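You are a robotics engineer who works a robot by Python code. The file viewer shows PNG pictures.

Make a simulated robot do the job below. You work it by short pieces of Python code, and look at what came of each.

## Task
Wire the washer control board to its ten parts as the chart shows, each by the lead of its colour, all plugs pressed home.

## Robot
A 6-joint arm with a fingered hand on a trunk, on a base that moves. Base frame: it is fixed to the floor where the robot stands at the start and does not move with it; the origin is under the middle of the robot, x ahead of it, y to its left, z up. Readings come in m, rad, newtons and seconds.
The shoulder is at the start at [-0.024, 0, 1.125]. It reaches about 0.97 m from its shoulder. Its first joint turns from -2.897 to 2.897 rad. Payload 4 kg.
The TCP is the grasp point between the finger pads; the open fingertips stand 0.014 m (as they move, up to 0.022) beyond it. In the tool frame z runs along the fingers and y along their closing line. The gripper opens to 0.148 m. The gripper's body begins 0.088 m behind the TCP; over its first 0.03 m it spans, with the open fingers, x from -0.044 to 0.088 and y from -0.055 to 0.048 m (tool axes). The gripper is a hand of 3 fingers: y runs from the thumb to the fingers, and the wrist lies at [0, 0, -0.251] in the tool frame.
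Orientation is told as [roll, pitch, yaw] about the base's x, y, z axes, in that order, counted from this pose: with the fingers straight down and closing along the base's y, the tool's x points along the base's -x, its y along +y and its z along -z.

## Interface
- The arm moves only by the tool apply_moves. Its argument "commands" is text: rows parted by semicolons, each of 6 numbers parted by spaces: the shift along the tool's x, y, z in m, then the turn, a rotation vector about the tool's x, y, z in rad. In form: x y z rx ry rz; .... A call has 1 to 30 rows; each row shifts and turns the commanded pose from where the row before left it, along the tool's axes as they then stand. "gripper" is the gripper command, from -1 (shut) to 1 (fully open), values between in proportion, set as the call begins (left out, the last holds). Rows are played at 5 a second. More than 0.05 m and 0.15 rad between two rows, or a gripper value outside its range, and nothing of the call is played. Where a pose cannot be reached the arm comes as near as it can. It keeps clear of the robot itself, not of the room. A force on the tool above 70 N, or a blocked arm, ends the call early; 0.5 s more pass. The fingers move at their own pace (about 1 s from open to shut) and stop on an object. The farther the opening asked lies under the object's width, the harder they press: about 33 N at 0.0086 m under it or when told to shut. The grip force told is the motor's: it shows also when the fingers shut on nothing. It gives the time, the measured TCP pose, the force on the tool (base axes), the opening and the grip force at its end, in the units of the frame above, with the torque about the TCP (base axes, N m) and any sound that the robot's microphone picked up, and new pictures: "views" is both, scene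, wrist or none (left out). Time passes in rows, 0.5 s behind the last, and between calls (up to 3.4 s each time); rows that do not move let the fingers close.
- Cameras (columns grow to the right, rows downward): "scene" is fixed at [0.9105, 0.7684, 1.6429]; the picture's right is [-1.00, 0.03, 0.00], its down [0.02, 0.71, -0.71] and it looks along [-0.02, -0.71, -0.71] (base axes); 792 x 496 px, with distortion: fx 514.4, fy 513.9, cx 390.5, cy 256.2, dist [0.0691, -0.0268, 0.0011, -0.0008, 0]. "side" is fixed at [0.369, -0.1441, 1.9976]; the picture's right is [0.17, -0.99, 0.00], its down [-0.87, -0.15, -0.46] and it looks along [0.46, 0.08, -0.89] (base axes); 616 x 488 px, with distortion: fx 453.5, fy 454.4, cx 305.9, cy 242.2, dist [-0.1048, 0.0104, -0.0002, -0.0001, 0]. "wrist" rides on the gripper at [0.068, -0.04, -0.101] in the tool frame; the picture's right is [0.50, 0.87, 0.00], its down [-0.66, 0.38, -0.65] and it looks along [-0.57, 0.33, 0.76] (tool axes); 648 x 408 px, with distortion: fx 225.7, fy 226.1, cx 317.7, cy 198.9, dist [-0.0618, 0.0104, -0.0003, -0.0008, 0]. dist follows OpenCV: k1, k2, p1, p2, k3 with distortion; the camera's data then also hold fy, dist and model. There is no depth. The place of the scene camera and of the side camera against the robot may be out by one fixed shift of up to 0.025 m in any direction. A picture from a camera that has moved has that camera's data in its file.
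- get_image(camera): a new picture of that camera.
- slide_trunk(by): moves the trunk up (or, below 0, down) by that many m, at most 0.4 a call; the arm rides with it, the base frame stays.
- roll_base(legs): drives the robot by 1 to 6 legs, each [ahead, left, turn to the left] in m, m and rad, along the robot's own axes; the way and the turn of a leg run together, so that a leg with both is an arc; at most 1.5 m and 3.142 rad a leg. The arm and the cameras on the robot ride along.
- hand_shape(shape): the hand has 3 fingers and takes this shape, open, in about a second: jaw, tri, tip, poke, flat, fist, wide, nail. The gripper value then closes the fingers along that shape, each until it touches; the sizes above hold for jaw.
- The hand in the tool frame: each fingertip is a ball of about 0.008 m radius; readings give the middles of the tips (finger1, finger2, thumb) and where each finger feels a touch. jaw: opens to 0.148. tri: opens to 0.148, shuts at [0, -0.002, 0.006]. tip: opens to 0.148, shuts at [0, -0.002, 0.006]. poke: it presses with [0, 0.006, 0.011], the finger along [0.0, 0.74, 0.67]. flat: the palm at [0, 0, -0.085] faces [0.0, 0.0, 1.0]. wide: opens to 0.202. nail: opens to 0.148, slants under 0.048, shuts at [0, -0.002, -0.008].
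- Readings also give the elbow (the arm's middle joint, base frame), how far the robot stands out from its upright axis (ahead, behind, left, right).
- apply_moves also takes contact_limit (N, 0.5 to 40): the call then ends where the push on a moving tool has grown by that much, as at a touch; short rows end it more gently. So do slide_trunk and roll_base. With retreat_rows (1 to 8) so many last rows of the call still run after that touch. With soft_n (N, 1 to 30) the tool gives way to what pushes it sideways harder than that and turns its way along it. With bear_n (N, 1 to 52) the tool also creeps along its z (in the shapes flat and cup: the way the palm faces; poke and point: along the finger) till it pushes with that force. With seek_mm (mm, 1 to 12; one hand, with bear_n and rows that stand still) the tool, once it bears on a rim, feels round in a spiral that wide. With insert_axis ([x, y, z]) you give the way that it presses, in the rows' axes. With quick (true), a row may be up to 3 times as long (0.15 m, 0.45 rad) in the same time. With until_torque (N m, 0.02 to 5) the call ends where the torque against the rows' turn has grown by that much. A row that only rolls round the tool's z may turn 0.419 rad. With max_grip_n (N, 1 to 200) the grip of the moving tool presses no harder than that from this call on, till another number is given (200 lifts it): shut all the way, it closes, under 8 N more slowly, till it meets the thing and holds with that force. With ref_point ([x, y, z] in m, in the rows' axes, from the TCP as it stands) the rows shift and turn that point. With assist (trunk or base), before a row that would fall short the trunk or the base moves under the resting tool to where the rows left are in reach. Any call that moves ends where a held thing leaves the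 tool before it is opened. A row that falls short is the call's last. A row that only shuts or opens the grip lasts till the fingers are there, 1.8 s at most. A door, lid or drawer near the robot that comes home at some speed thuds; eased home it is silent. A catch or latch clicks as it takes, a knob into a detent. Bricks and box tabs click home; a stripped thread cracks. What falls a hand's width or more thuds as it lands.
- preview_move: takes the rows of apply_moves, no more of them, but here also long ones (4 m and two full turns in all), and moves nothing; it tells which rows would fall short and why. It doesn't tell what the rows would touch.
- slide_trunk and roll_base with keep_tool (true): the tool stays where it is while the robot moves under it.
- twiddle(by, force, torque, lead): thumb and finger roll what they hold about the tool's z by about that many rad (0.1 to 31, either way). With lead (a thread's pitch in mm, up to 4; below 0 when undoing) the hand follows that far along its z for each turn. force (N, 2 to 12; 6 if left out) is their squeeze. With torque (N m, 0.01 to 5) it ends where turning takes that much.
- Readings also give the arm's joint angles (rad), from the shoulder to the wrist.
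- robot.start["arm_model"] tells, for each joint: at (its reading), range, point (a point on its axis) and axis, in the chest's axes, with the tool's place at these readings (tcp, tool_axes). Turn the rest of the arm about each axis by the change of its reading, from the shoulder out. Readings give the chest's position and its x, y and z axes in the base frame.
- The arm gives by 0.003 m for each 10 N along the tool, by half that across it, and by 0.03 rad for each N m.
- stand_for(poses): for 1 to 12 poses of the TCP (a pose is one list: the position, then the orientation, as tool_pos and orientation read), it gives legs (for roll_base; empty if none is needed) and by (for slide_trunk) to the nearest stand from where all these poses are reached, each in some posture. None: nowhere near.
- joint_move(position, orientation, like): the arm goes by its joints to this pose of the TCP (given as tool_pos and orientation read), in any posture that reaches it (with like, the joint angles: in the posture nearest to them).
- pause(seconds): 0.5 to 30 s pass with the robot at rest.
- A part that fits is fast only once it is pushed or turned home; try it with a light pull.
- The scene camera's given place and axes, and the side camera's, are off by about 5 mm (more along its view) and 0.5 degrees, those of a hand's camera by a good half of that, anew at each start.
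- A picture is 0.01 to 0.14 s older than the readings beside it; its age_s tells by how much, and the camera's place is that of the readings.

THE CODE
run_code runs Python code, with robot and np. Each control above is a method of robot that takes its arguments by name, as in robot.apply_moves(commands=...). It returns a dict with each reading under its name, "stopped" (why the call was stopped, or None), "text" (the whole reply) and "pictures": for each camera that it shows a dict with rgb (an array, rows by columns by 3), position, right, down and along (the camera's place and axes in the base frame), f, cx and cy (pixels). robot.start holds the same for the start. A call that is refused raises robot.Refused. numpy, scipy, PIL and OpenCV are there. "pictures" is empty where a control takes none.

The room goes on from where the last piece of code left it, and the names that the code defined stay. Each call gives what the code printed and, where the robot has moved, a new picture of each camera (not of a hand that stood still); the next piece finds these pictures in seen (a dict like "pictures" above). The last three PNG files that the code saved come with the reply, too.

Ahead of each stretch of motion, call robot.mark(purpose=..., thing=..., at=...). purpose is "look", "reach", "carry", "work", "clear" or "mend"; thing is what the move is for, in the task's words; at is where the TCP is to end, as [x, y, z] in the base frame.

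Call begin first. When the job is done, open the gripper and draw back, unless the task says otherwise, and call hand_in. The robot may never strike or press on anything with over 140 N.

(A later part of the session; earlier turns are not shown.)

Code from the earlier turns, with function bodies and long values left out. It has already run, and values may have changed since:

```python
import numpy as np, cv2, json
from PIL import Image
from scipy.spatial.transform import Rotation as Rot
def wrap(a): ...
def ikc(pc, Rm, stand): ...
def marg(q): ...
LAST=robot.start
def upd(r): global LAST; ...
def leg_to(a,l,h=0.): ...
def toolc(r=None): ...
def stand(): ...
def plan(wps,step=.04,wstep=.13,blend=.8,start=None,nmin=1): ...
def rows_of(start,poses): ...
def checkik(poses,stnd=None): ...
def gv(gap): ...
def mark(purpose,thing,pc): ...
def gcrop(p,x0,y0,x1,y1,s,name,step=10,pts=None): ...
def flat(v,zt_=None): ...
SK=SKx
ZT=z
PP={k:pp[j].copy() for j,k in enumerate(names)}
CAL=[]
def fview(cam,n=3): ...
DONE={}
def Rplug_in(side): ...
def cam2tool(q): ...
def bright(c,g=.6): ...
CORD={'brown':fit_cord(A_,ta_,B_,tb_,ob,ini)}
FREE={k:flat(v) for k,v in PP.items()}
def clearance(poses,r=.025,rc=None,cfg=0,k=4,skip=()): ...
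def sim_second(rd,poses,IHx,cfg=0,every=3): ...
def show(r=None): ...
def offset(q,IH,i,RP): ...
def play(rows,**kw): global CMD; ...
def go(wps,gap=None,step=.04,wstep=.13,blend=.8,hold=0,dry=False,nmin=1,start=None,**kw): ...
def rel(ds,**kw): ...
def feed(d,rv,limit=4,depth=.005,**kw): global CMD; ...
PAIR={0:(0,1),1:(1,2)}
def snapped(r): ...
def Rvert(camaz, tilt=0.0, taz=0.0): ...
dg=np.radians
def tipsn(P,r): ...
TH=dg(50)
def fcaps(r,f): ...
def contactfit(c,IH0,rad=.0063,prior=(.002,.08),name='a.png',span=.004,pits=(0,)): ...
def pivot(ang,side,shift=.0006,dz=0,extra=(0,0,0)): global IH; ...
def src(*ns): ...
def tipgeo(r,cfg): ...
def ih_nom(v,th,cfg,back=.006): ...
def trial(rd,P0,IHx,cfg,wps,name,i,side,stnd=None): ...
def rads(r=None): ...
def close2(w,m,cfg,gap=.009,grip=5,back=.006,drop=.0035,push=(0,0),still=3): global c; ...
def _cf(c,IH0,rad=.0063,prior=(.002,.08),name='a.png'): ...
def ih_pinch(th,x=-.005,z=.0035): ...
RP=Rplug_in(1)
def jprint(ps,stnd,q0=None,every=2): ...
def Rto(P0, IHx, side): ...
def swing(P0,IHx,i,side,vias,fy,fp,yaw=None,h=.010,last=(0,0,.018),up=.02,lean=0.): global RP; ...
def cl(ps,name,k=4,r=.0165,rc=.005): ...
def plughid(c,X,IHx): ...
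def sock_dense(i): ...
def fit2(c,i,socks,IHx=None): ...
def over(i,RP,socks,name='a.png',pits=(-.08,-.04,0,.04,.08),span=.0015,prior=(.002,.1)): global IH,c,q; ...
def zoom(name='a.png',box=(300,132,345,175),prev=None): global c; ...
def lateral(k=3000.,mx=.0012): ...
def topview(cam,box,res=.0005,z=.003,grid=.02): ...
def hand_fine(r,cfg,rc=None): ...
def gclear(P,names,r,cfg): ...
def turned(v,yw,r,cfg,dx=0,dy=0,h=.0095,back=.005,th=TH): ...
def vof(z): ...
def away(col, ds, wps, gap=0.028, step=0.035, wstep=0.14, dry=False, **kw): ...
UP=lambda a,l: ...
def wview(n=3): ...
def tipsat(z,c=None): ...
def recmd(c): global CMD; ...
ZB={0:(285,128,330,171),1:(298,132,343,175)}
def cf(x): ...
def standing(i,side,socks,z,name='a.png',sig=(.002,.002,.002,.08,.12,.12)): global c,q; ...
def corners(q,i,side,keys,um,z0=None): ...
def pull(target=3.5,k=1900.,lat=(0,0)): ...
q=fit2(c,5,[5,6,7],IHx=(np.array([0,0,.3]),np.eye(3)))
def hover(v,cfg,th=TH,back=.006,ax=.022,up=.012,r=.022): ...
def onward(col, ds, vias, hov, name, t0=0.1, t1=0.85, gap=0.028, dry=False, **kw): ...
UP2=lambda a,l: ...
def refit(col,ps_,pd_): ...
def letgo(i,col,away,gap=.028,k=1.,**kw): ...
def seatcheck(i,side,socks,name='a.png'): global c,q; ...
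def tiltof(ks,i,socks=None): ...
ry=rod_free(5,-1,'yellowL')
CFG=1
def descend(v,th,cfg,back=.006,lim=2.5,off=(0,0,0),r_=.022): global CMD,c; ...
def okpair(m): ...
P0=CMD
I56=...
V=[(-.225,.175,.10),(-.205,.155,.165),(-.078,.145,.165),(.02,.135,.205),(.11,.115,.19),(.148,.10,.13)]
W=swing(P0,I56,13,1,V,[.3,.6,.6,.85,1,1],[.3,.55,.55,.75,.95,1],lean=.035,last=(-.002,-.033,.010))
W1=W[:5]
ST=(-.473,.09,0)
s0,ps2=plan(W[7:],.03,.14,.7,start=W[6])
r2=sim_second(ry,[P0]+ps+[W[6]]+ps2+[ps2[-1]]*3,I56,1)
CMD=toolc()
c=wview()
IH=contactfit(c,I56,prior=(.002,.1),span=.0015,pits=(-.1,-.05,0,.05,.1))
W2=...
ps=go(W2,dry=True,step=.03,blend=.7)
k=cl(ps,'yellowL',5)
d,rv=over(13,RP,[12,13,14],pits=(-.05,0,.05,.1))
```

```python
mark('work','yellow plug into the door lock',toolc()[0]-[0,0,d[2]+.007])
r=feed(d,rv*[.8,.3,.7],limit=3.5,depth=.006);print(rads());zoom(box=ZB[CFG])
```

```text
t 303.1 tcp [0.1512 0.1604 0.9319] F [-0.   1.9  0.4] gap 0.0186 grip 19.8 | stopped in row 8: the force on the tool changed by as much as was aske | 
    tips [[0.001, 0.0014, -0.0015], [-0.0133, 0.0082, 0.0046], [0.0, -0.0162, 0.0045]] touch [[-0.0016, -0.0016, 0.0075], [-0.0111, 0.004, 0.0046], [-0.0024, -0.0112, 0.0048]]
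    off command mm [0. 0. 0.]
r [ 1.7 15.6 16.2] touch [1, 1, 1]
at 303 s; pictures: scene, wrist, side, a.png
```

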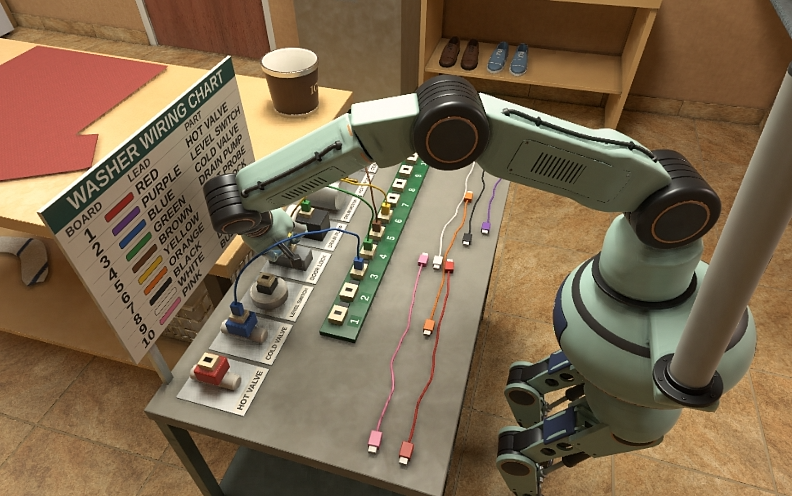

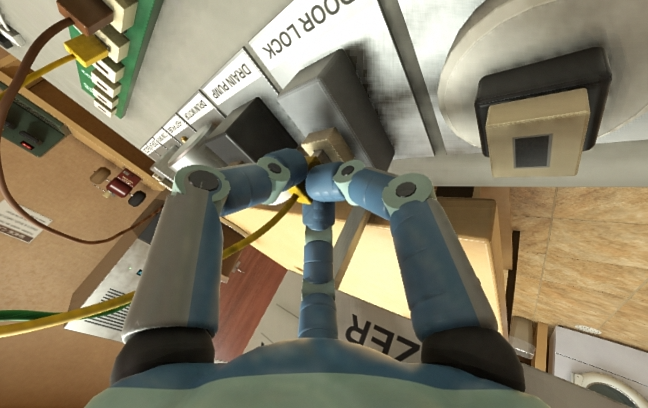

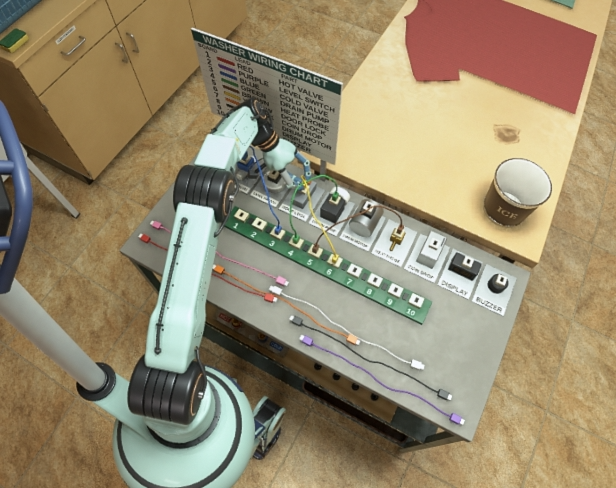

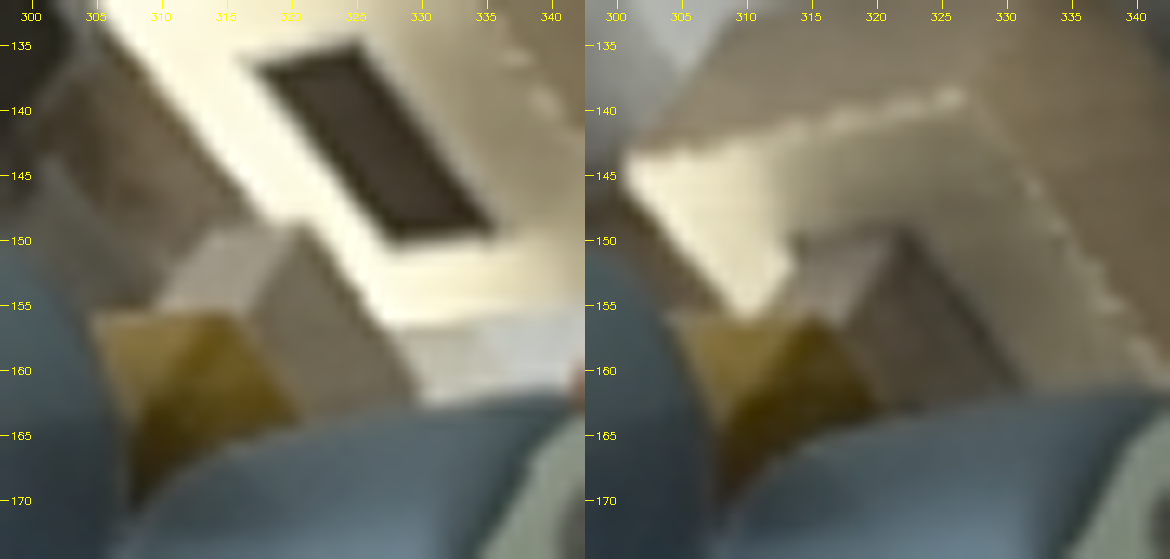

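```python
def pivot2(ang,side,pre=.0028,lat=(0,0),dz=-.0005):
    global IH
    p,R=CMD;p1=p+[lat[0],lat[1],-pre];pvt=np.array(LAST['fingertips'])[list(PAIR[CFG])].mean(0);pv=p1+R@pvt;ps=[((p+p1)/2,R),(p1,R)]
    n=int(np.ceil(ang/.085));v_=np.ones(n+1);v_[[0,-1]]=.5
    for t in np.cumsum(v_)/v_.sum():
        Q=Rot.from_rotvec([side*ang*t,0,0]).as_matrix();ps.append((pv+Q@(p1-pv)+[0,0,dz*t],Q@R))
    r=play(rows_of(CMD,ps)+[np.zeros(6)]);Qh=Rot.from_rotvec(IH[1][:,1]*ang).as_matrix();IH=(pvt+Qh@(IH[0]-pvt),Qh@IH[1]);print(rads());return r
r=pivot2(dg(20),1,lat=(0,.001));zoom(box=(288,132,333,175))
```

```text
t 304.9 tcp [0.1516 0.1593 0.9334] F [ 1.1 -2.2  4. ] gap 0.0187 grip 19.9 |  | 
    tips [[-0.0003, -0.0006, -0.0016], [-0.0139, 0.0074, 0.0047], [-0.0003, -0.0148, 0.0045]] touch [[-0.0056, -0.0001, 0.0037], [-0.0113, 0.0045, 0.0047], [-0.0022, -0.0103, 0.0041]]
    off command mm [ 0.4 -1.8  1.7]
r [ 0.7 15.7 14.8] touch [1, 1, 1]
at 305 s; pictures: scene, wrist, side, a.png
```

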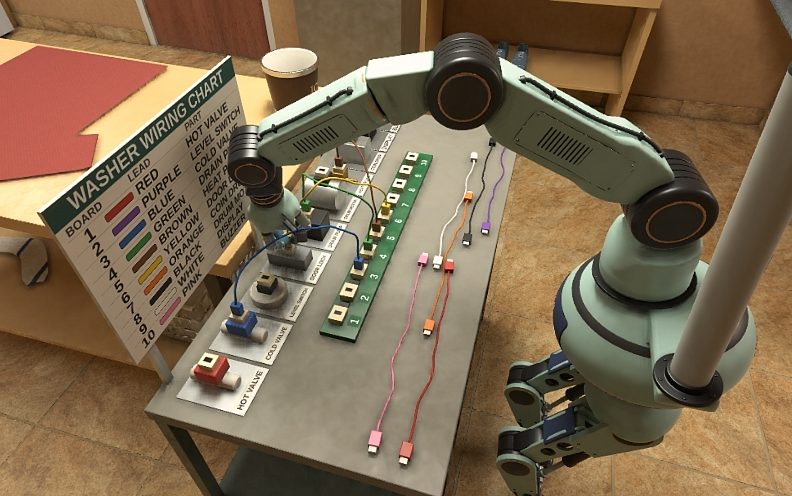

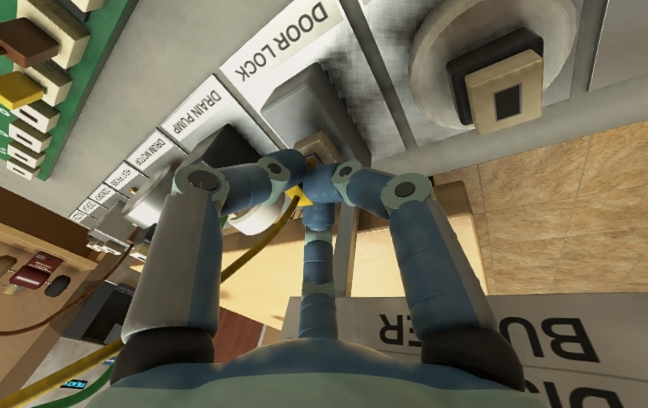

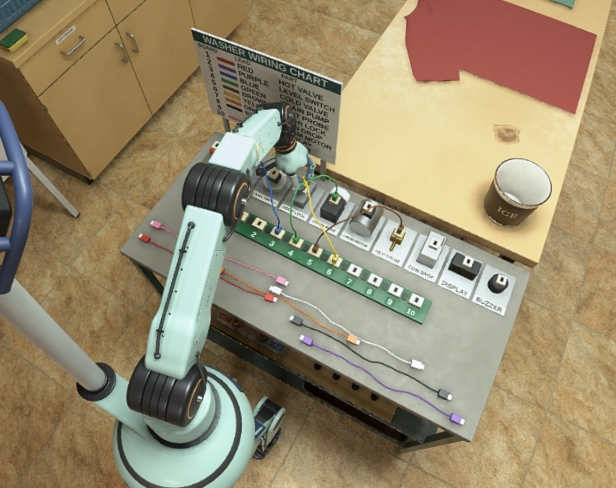

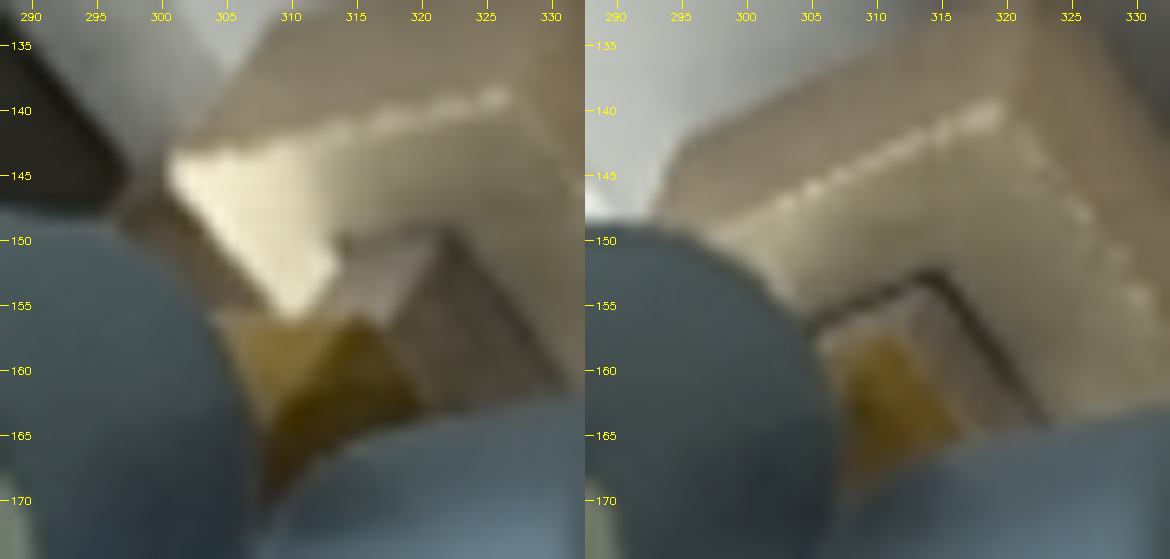

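```python
def pinchoff(i,socks):
    global q
    q=fit2(c,i,socks);p,R=cam2tool(q);m=np.array(LAST['fingertips'])[list(PAIR[CFG])].mean(0)@R.T+p-SK[i];print('pinch - slot mm',np.round(m*1e3,1),'hand tilt %.1f'%np.degrees(np.arccos(-R[2,2])));return m
m=pinchoff(13,[12,13,14]);IH2=contactfit(c,IH,prior=(.001,.08),span=.0005,pits=(-.1,-.05,0),name='a.png');offset(q,IH2,13,Rplug_in(1));
```

```text
socket fit mm [-0.1 -2.1 -1.1] n 32 rms 0.24
pinch - slot mm [-1.2 -0.  24. ] hand tilt 14.6
coarse [-0.5  0.  -0.5] -0.1 in hand: theta 67.9 tips [[-7.8, 0.7, 13.1], [-5.0, -13.0, 3.5], [-4.6, 13.0, 4.3]] n 61 rms 0.36 moved [-0.   0.4 -0.2] [ 0.02 -0.05 -0.02]
nose - slot mm [ 0.2 -0.3 -2. ] plug rot [ 0.139 -0.057 -0.022]
at 305 s; pictures: a.png
```

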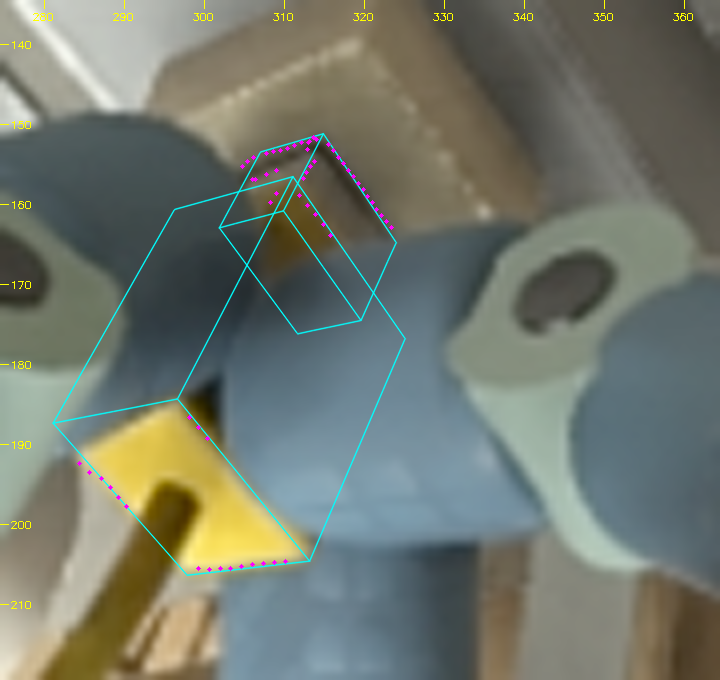

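```python
r=rel([[.0008,.0012,-.003],[0,.0004,-.004],[0,0,-.004],[0,0,-.004]],contact_limit=23,gripper=gv(.009),max_grip_n=23);print(rads(),snapped(r));zoom(box=(280,135,335,210))
```

```text
t 306.1 tcp [0.1517 0.1616 0.9269] F [ 2.9  2.6 17.3] gap 0.0191 grip 22.9 |  | snap
    tips [[-0.0011, 0.0002, -0.0028], [-0.0142, 0.0098, 0.0051], [-0.0003, -0.0148, 0.0045]] touch [[-0.0051, -0.0018, 0.004], [-0.0116, 0.0044, 0.0046], [-0.0026, -0.0116, 0.0033]]
    heard: snap
    off command mm [-0.3 -1.1 10.2]
r [ 1.1 17.3 14.8] touch [1, 1, 1] True
at 306 s; pictures: scene, wrist, side, a.png
```

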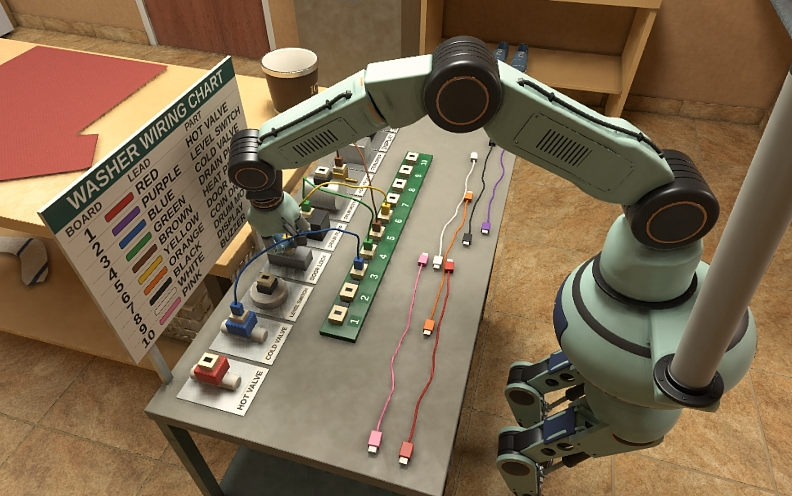

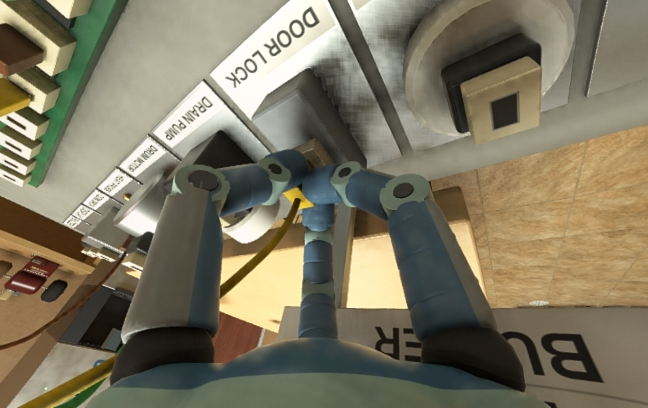

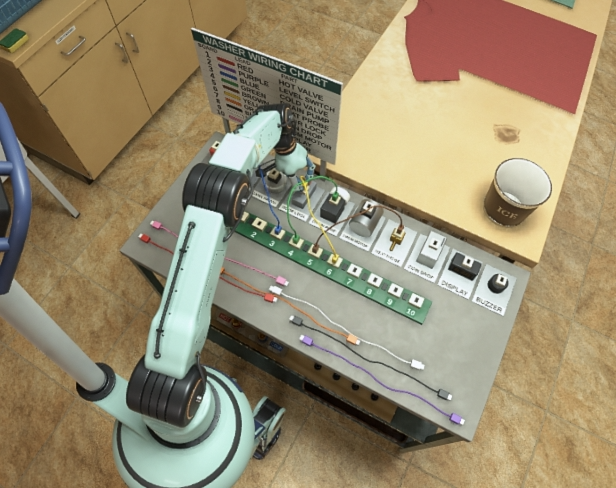

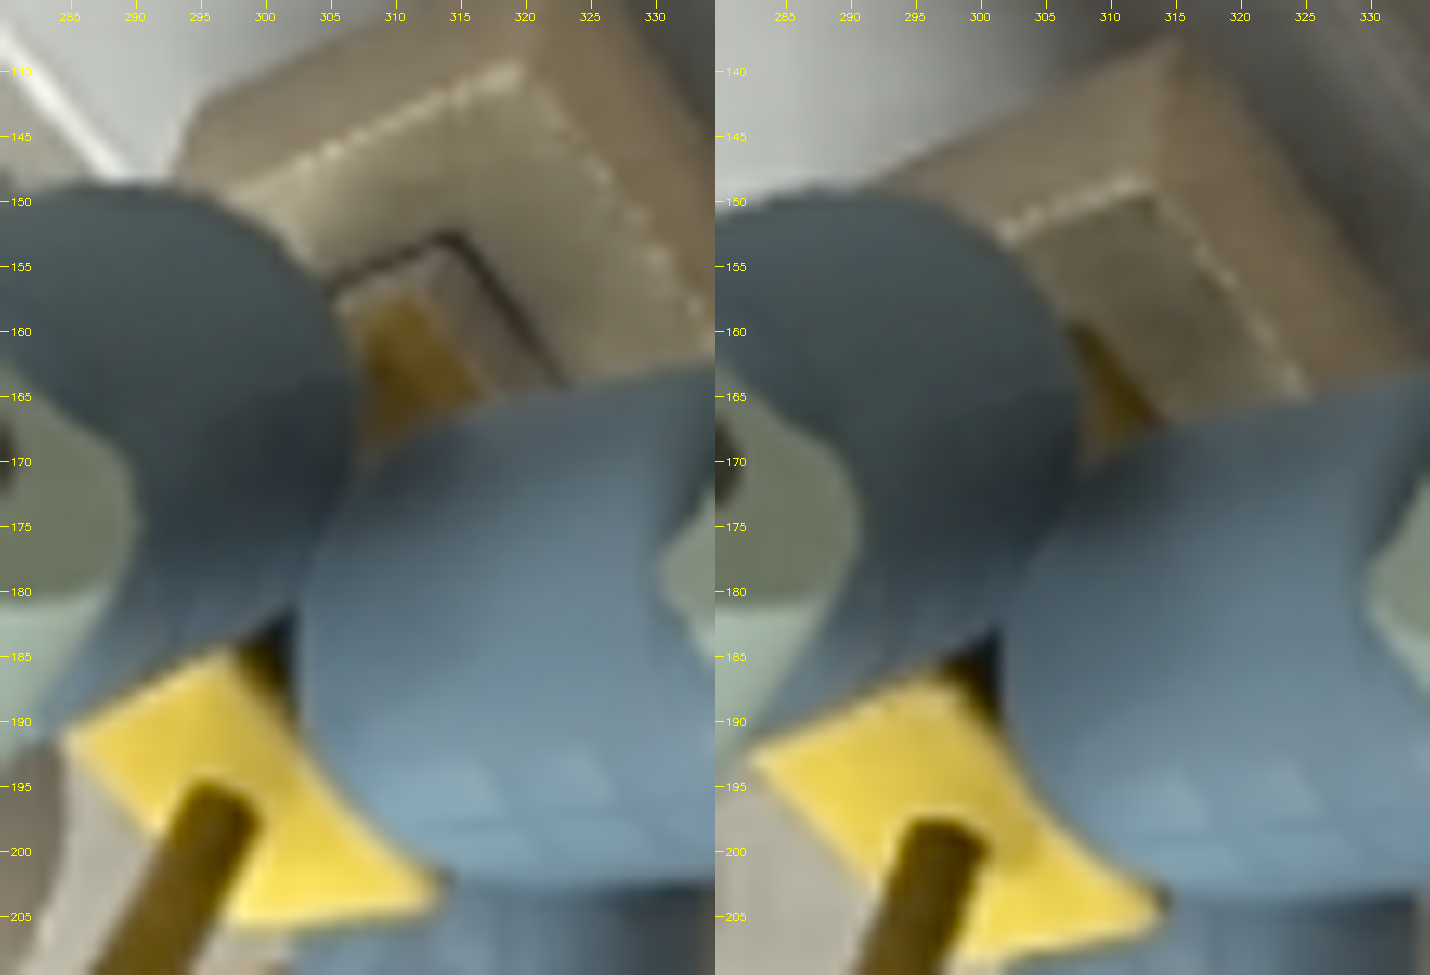

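```python
r=pull(4.0,lat=(.0005,.0005));print(rads());sc=fview('scene');dc=fview('side');gcrop(sc,200,120,420,340,4,'a.png',step=20);
```

```text
t 307.5 tcp [0.152  0.1617 0.9263] F [-2.2 -1.2 -3.7] gap 0.0185 grip 22.6 |  | 
    tips [[-0.0011, 0.0001, -0.0024], [-0.0115, 0.01, 0.0052], [-0.0003, -0.0148, 0.0045]] touch [[-0.0051, -0.0005, 0.003], [-0.009, 0.006, 0.0049], [-0.0022, -0.0114, 0.0035]]
    off command mm [-0.6 -1.4 -1.6]
r [ 1.1 15.2 14.8] touch [1, 1, 1]
at 308 s; pictures: scene, wrist, side, a.png
```

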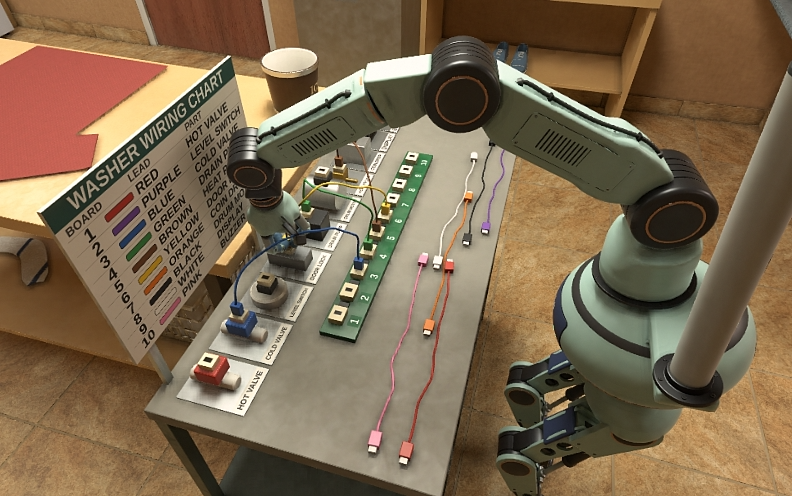

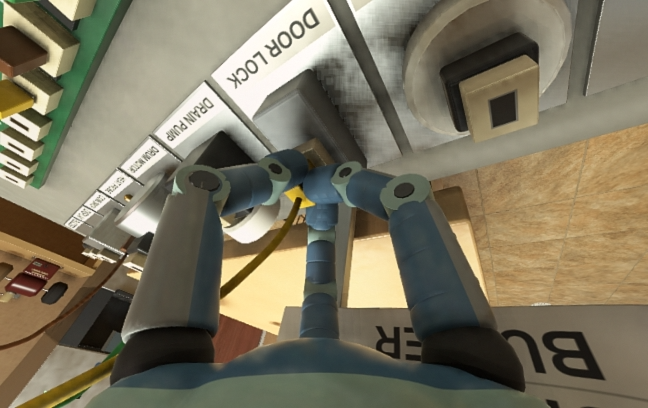

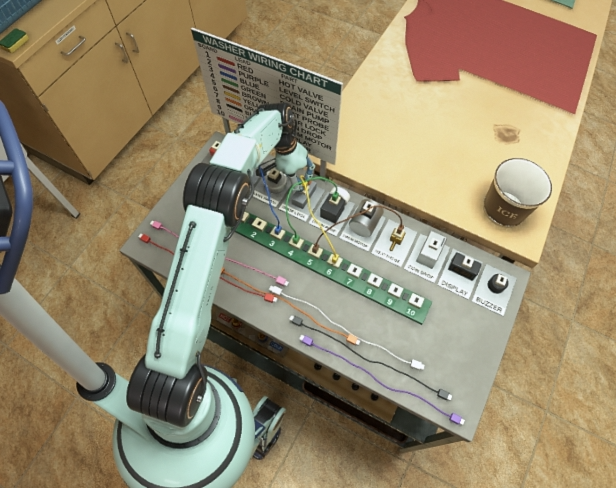

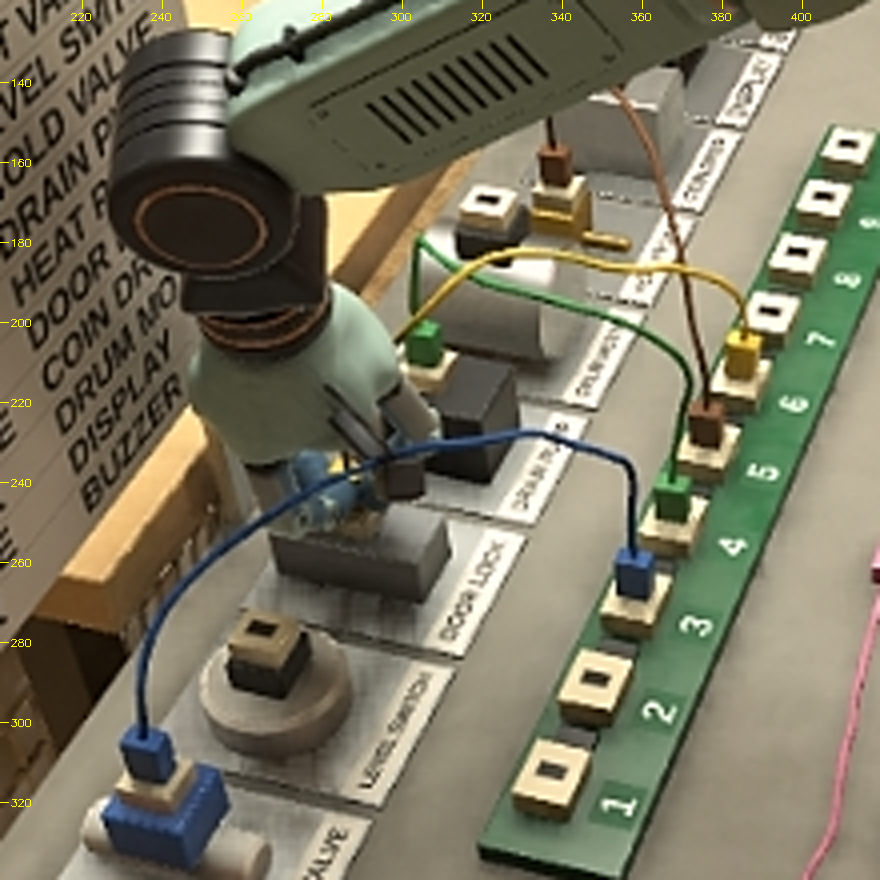

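```python
def jtrace(ps,stnd,q0=None,flip=False):
    # follow one posture without wrapping the last joint
    o=[];qq=q0
    for p,R in ps:
        s,d_=ikc(p,R,stnd)
        if not s: return None
        s=[x.copy() for x in s if (x[5]>0)!=flip]
        if not s: return None
        x=s[0]
        if qq is not None: x[6]=qq[6]+wrap(x[6]-qq[6]);x[4]=qq[4]+wrap(x[4]-qq[4])
        qq=x;o.append(x)
    return np.array(o)
v=PP['orangeR'];P1,I1=ih_nom(v,TH,1);I1b=ih_nom(v,dg(56),1)[1]
W=swing(P1,I1b,6,-1,[(-.15,-.17,.08),(-.07,-.135,.105)],[.5,1],[.4,.85]);ps=[P1]+plan(W,.035,.14,start=P1)[1]
for a_ in(-.473,-.55,-.62):
    for l_ in(.15,.08,0,-.1,-.2,-.3,-.4,-.5):
        J=jtrace(ps,(a_,l_,0))
        if J is not None: print(a_,l_,'q7',np.round([J[0,6],J[:,6].min(),J[:,6].max(),J[-1,6]],2),'elbow %.2f'%J[:,3].max(),'q6 %.2f'%J[:,5].max())
```

```text
-0.473 0.15 q7 [-2.21 -4.6  -2.21 -4.57] elbow 2.32 q6 1.41
-0.473 0.08 q7 [-2.17 -4.56 -2.17 -4.56] elbow 2.38 q6 1.28
-0.473 0 q7 [-2.16 -4.53 -2.16 -4.53] elbow 2.39 q6 1.15
-0.473 -0.1 q7 [-2.2  -4.47 -2.2  -4.47] elbow 2.36 q6 1.01
-0.473 -0.2 q7 [-2.26 -4.38 -2.26 -4.38] elbow 2.28 q6 1.09
-0.473 -0.3 q7 [-2.32 -4.26 -2.32 -4.26] elbow 2.15 q6 1.23
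-0.473 -0.4 q7 [-2.37 -4.08 -2.37 -4.08] elbow 1.97 q6 1.41
-0.473 -0.5 q7 [-2.42 -3.86 -2.42 -3.86] elbow 1.77 q6 1.63
-0.55 0.15 q7 [-2.45 -4.46 -2.45 -4.39] elbow 2.09 q6 1.58
-0.55 0.08 q7 [-2.41 -4.42 -2.41 -4.4 ] elbow 2.13 q6 1.41
-0.55 0 q7 [-2.39 -4.38 -2.39 -4.38] elbow 2.15 q6 1.27
-0.55 -0.1 q7 [-2.4  -4.32 -2.4  -4.32] elbow 2.11 q6 1.12
-0.55 -0.2 q7 [-2.43 -4.22 -2.43 -4.22] elbow 2.04 q6 1.15
-0.55 -0.3 q7 [-2.46 -4.09 -2.46 -4.09] elbow 1.91 q6 1.30
-0.55 -0.4 q7 [-2.5  -3.93 -2.5  -3.93] elbow 1.73 q6 1.48
-0.55 -0.5 q7 [-2.58 -3.71 -2.58 -3.71] elbow 1.50 q6 1.73
-0.62 0.08 q7 [-2.62 -4.29 -2.62 -4.15] elbow 1.89 q6 1.68
-0.62 0 q7 [-2.59 -4.24 -2.59 -4.21] elbow 1.90 q6 1.43
-0.62 -0.1 q7 [-2.57 -4.16 -2.57 -4.16] elbow 1.86 q6 1.26
-0.62 -0.2 q7 [-2.58 -4.07 -2.58 -4.07] elbow 1.79 q6 1.22
-0.62 -0.3 q7 [-2.6  -3.95 -2.6  -3.95] elbow 1.66 q6 1.38
-0.62 -0.4 q7 [-2.65 -3.78 -2.65 -3.78] elbow 1.47 q6 1.57
-0.62 -0.5 q7 [-2.8  -3.57 -2.75 -3.57] elbow 1.19 q6 1.90
at 308 s; pictures: none, as the robot has not moved
```

```python
CORD['yellow']=r2.curve();FREE.pop('yellowL',None);gcrop(dc,260,140,380,280,6,'a.png',step=10)
def dens(X,n=33): t=np.linspace(0,1,len(X));return np.array([np.interp(np.linspace(0,1,n),t,X[:,k]) for k in range(3)]).T
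v=PP['orangeR'];ST=(-.473,-.27,0)
for yw in(35,43,50):
    P=turned(v,dg(yw),.0205,0,-.011,-.0045);s,d_=ikc(*P,ST);print(yw,'margin %.2f'%max(marg(x) for x in s),np.round((tipsn(P,.0205)-flat(v)[0])@flat(v)[1]*1e3,1)[:2].tolist(),gclear(P,['orangeR'],.0205,0))
Image.fromarray(np.vstack([topview(k,(-.23,-.11,-.26,-.02),.00025,.002,.01) for k in(dc,CAL[79])])).save('b.png')
```

```text
35 margin 0.25 [[-5.8, -19.0, 3.5], [-26.2, 10.0, 3.5]] [2.4]
43 margin 0.17 [[-3.9, -17.5, 3.5], [-28.1, 8.5, 3.5]] [0.8]
50 margin 0.10 [[-2.4, -15.9, 3.5], [-29.6, 6.9, 3.5]] [-0.8]
at 308 s; pictures: a.png, b.png
```

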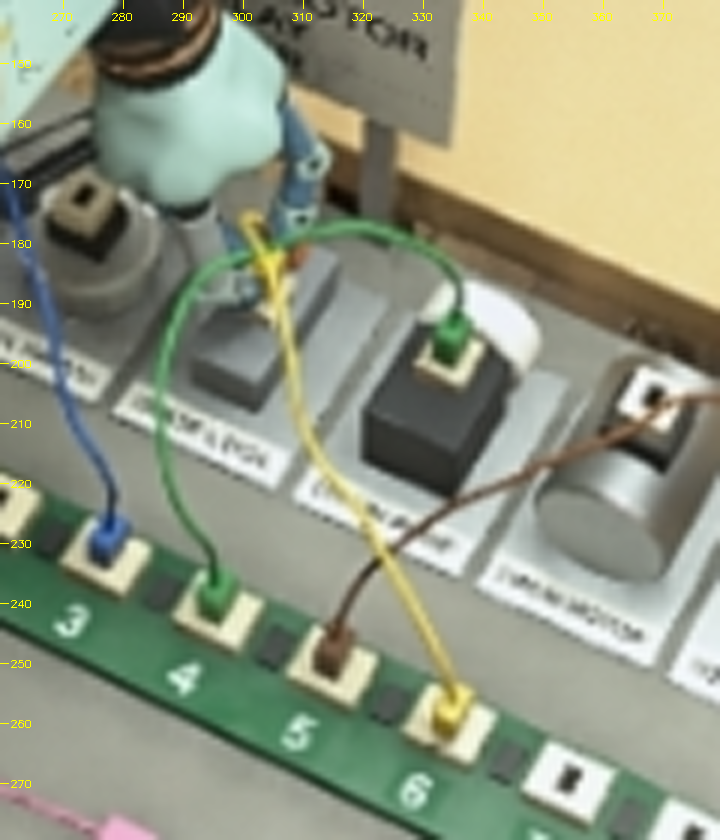

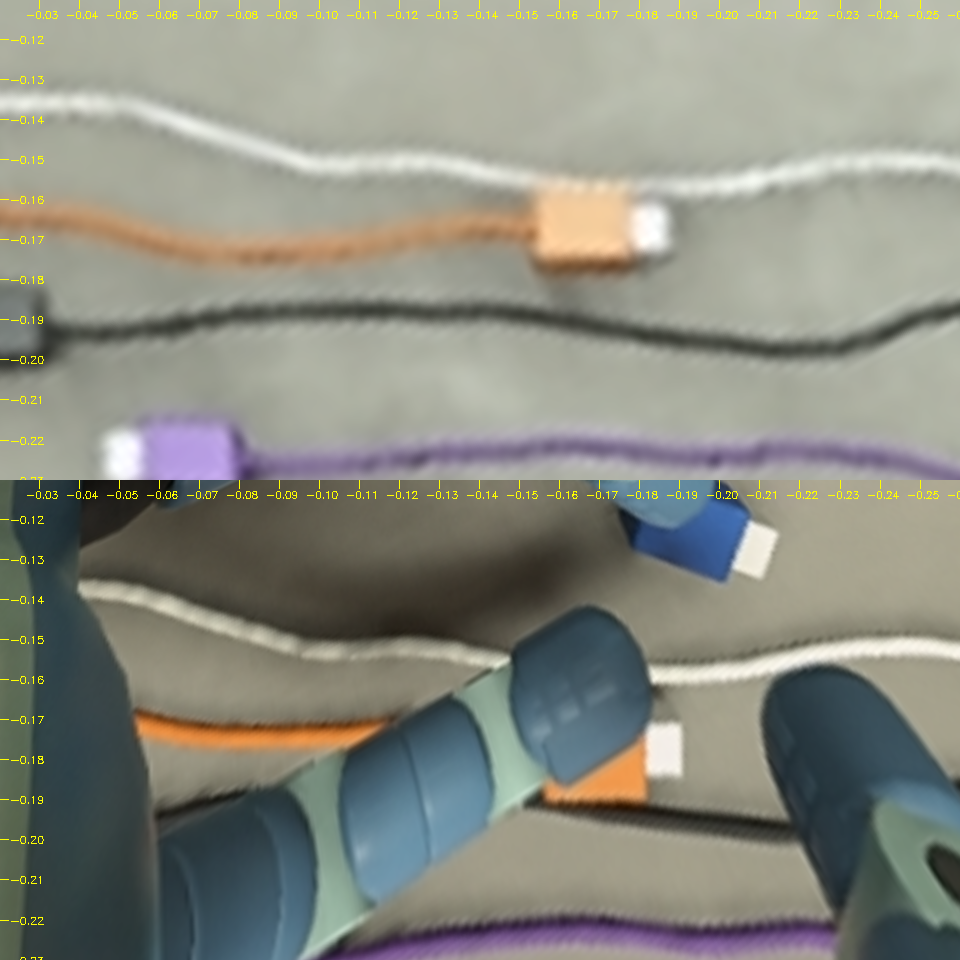

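```python
refit('green',[(304,192),(305,180),(315,187.5),(332.5,194),(355,199.5),(370,210),(370,227)],[(336,188),(328,180),(317,178),(300,184),(290,193),(287,210),(290,225)])
refit('yellow',[(301,204),(315,189.5),(330,183.5),(350,186.5),(372.5,187.5),(385,195)],[(302,176),(307,190),(310,210),(320,226),(330,243)])
p,R=CMD;Ru=Rot.from_rotvec([dg(12),0,0]).as_matrix()@R;Rh=Rot.from_rotvec([dg(5),0,0]).as_matrix()@R
def out1(ds,Rs): return [(CMD[0]+np.sum(ds[:k+1],0),Rs[k]) for k in range(len(ds))]
pre=out1(np.array([[0,0,.002],[0,.001,.008],[0,.003,.016],[-.001,.002,.02],[-.002,0,.02]]),[R,R,Rh,Ru,Ru])
for P in pre: print(np.round(P[0]-[0,0,ZT],3),clearance([P],r=.022,cfg=1,k=4))
W=[(np.array([.135,.175,ZT+.205]),Ru),(np.array([.0,.19,ZT+.215]),Rvert(dg(175),dg(6),dg(120))),(np.array([-.135,.205,ZT+.165]),Rvert(dg(205),dg(15),dg(130)))]
s0,ps=plan(W,.035,.14,start=pre[-1]);print(len(ps),checkik(ps))
for P in ps[:8]: print(np.round(P[0]-[0,0,ZT],3),clearance([P],r=.0205,cfg=1,k=3))
```

```text
green [[-0.005, 0.09, 0.08], [-0.012, 0.093, 0.111], [-0.013, 0.101, 0.141], [-0.001, 0.113, 0.168], [0.024, 0.124, 0.183], [0.056, 0.125, 0.186], [0.086, 0.115, 0.183], [0.112, 0.097, 0.18], [0.131, 0.073, 0.17], [0.143, 0.055, 0.148], [0.151, 0.049, 0.118]]
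yellow [[-0.003, -0.026, 0.08], [0.001, -0.011, 0.107], [0.009, 0.012, 0.128], [0.019, 0.037, 0.145], [0.031, 0.062, 0.16], [0.051, 0.081, 0.176], [0.076, 0.099, 0.184], [0.098, 0.12, 0.175], [0.116, 0.136, 0.155], [0.135, 0.145, 0.13], [0.148, 0.149, 0.102]]
[0.153 0.163 0.07 ] [((-7.2, 0, 42), 'cord blue'), ((7.8, 0, 12), 'cord yellow'), ((11.5, 0, 24), 'sock13'), ((16.5, 0, 12), 'button')]
[0.153 0.164 0.078] [((-14.6, 0, 42), 'cord blue'), ((8.7, 0, 12), 'cord yellow'), ((19.2, 0, 24), 'sock13'), ((20.0, 0, 20), 'chart')]
[0.153 0.167 0.094] [((-2.3, 0, 42), 'cord blue'), ((8.5, 0, 24), 'cord yellow'), ((20.0, 0, 20), 'chart'), ((24.9, 0, 20), 'postR')]
[0.152 0.169 0.114] [((4.7, 0, 32), 'cord yellow'), ((21.0, 0, 20), 'chart'), ((25.7, 0, 42), 'cord blue'), ((26.1, 0, 20), 'postR')]
[0.15  0.169 0.134] [((4.3, 0, 26), 'cord yellow'), ((23.0, 0, 20), 'chart'), ((24.4, 0, 32), 'cord green'), ((35.5, 0, 18), 'postR')]
12 margin 0.35 reach 0.655 jump 0.24
[0.146 0.17  0.15 ] [((7.8, 0, 28), 'cord yellow'), ((24.3, 0, 32), 'cord green'), ((26.8, 0, 20), 'chart')]
[0.14  0.173 0.181] [((23.7, 0, 24), 'cord yellow'), ((33.6, 0, 20), 'chart'), ((34.6, 0, 29), 'cord green')]
[0.124 0.176 0.202] [((36.8, 0, 24), 'cord yellow'), ((38.3, 0, 28), 'cord green'), ((48.6, 0, 20), 'chart')]
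[0.095 0.179 0.208] [((35.5, 0, 28), 'cord green'), ((37.4, 0, 2), 'cord blue'), ((45.8, 0, 12), 'cord yellow')]
[0.064 0.183 0.21 ] [((25.0, 0, 0), 'cord blue'), ((35.7, 0, 26), 'cord green'), ((54.8, 0, 12), 'cord yellow')]
[0.032 0.186 0.213] [((29.7, 0, 0), 'cord blue'), ((42.4, 0, 25), 'cord green'), ((71.9, 0, 16), 'cord yellow')]
[0.    0.19  0.212] [((34.3, 0, 12), 'cord blue'), ((53.8, 0, 24), 'cord green'), ((90.8, 0, 16), 'cord yellow')]
[-0.03   0.193  0.204] [((41.1, 0, 12), 'cord blue'), ((67.4, 0, 24), 'cord green'), ((111.9, 0, 16), 'cord yellow')]
at 308 s; pictures: none, as the robot has not moved
```

```python
DONE[13]='yellow';R3=lambda a:Rot.from_rotvec([dg(a),0,0]).as_matrix()@R
pre=out1(np.array([[0,0,.002],[0,.0,.007],[0,.002,.014],[-.001,.004,.02],[-.002,.002,.018]]),[R3(2),R3(8),R3(14),R3(15),R3(15)])
print([clearance([P],r=.021,cfg=1,k=1) for P in pre]);mark('clear','yellow plug',pre[-1][0]);r=play(rows_of(CMD,pre),gripper=gv(.026))
sc=fview('scene');gcrop(sc,200,120,420,340,3,'a.png',step=20);
```

```text
[[((-9.3, 0, 42), 'cord blue')], [((-8.5, 0, 42), 'cord blue')], [((-0.7, 0, 34), 'cord yellow')], [((3.1, 0, 33), 'cord yellow')], [((6.0, 0, 30), 'cord yellow')]]
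t 309.0 tcp [0.1482 0.1712 0.9896] F [-0.1 -0.9  0.5] gap 0.0269 grip 0.1 |  | pop
    heard: pop
    off command mm [-1.4  0.   0.7]
at 309 s; pictures: scene, wrist, side, a.png
```

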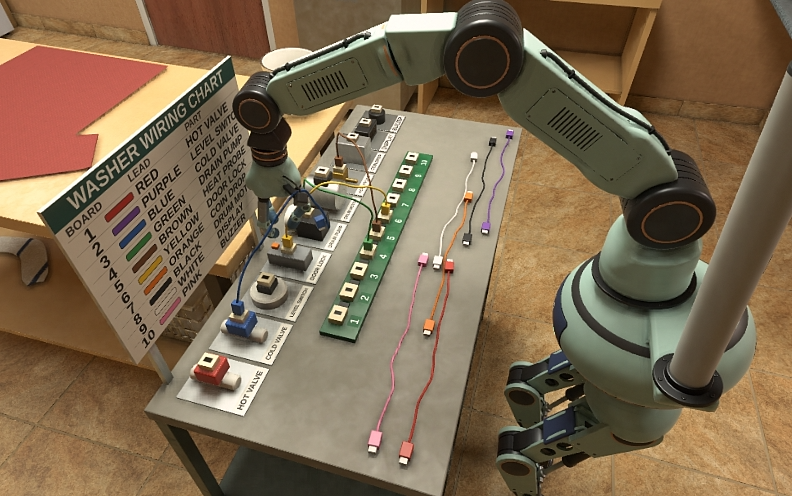

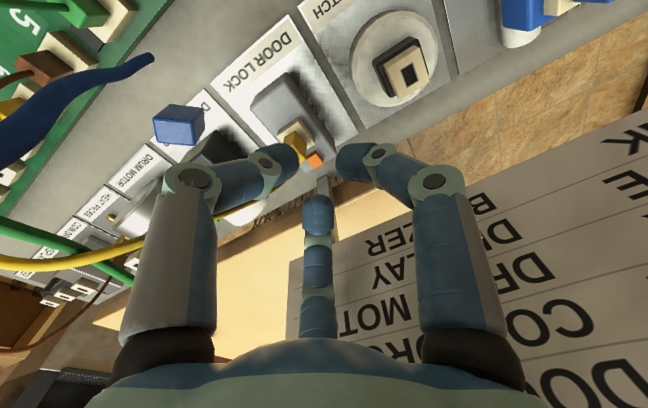

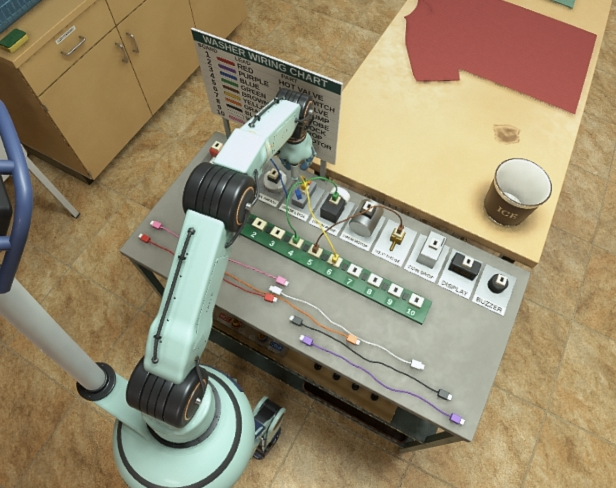

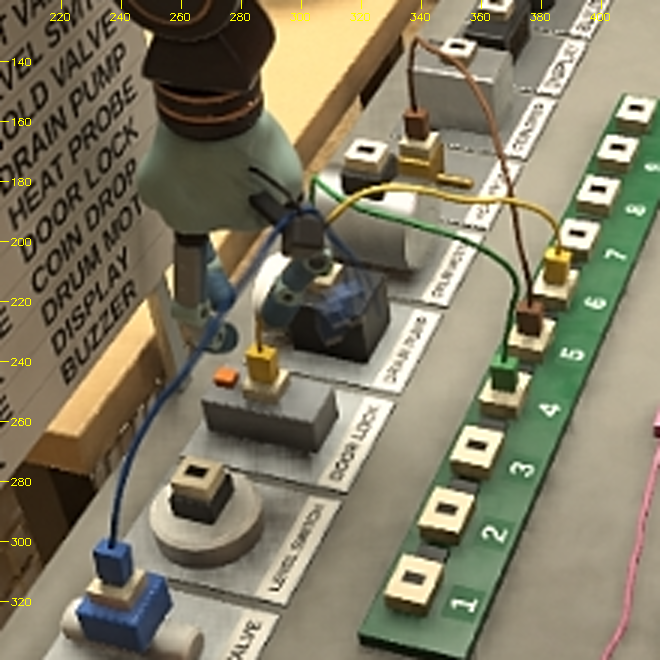

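```python
DONE.pop(2,None);sc=fview('scene',5);dc=fview('side',5);c=wview(3)
Image.fromarray(np.hstack([gcrop(dict(sc,rgb=bright(sc,.7)),240,150,350,260,7,None),gcrop(dict(dc,rgb=bright(dc,.7)),230,120,340,230,7,None)])).save('a.png');Image.fromarray(np.clip(c['rgb'],0,255).astype(np.uint8)).save('b.png')
```

```text
at 311 s; pictures: a.png, b.png
```

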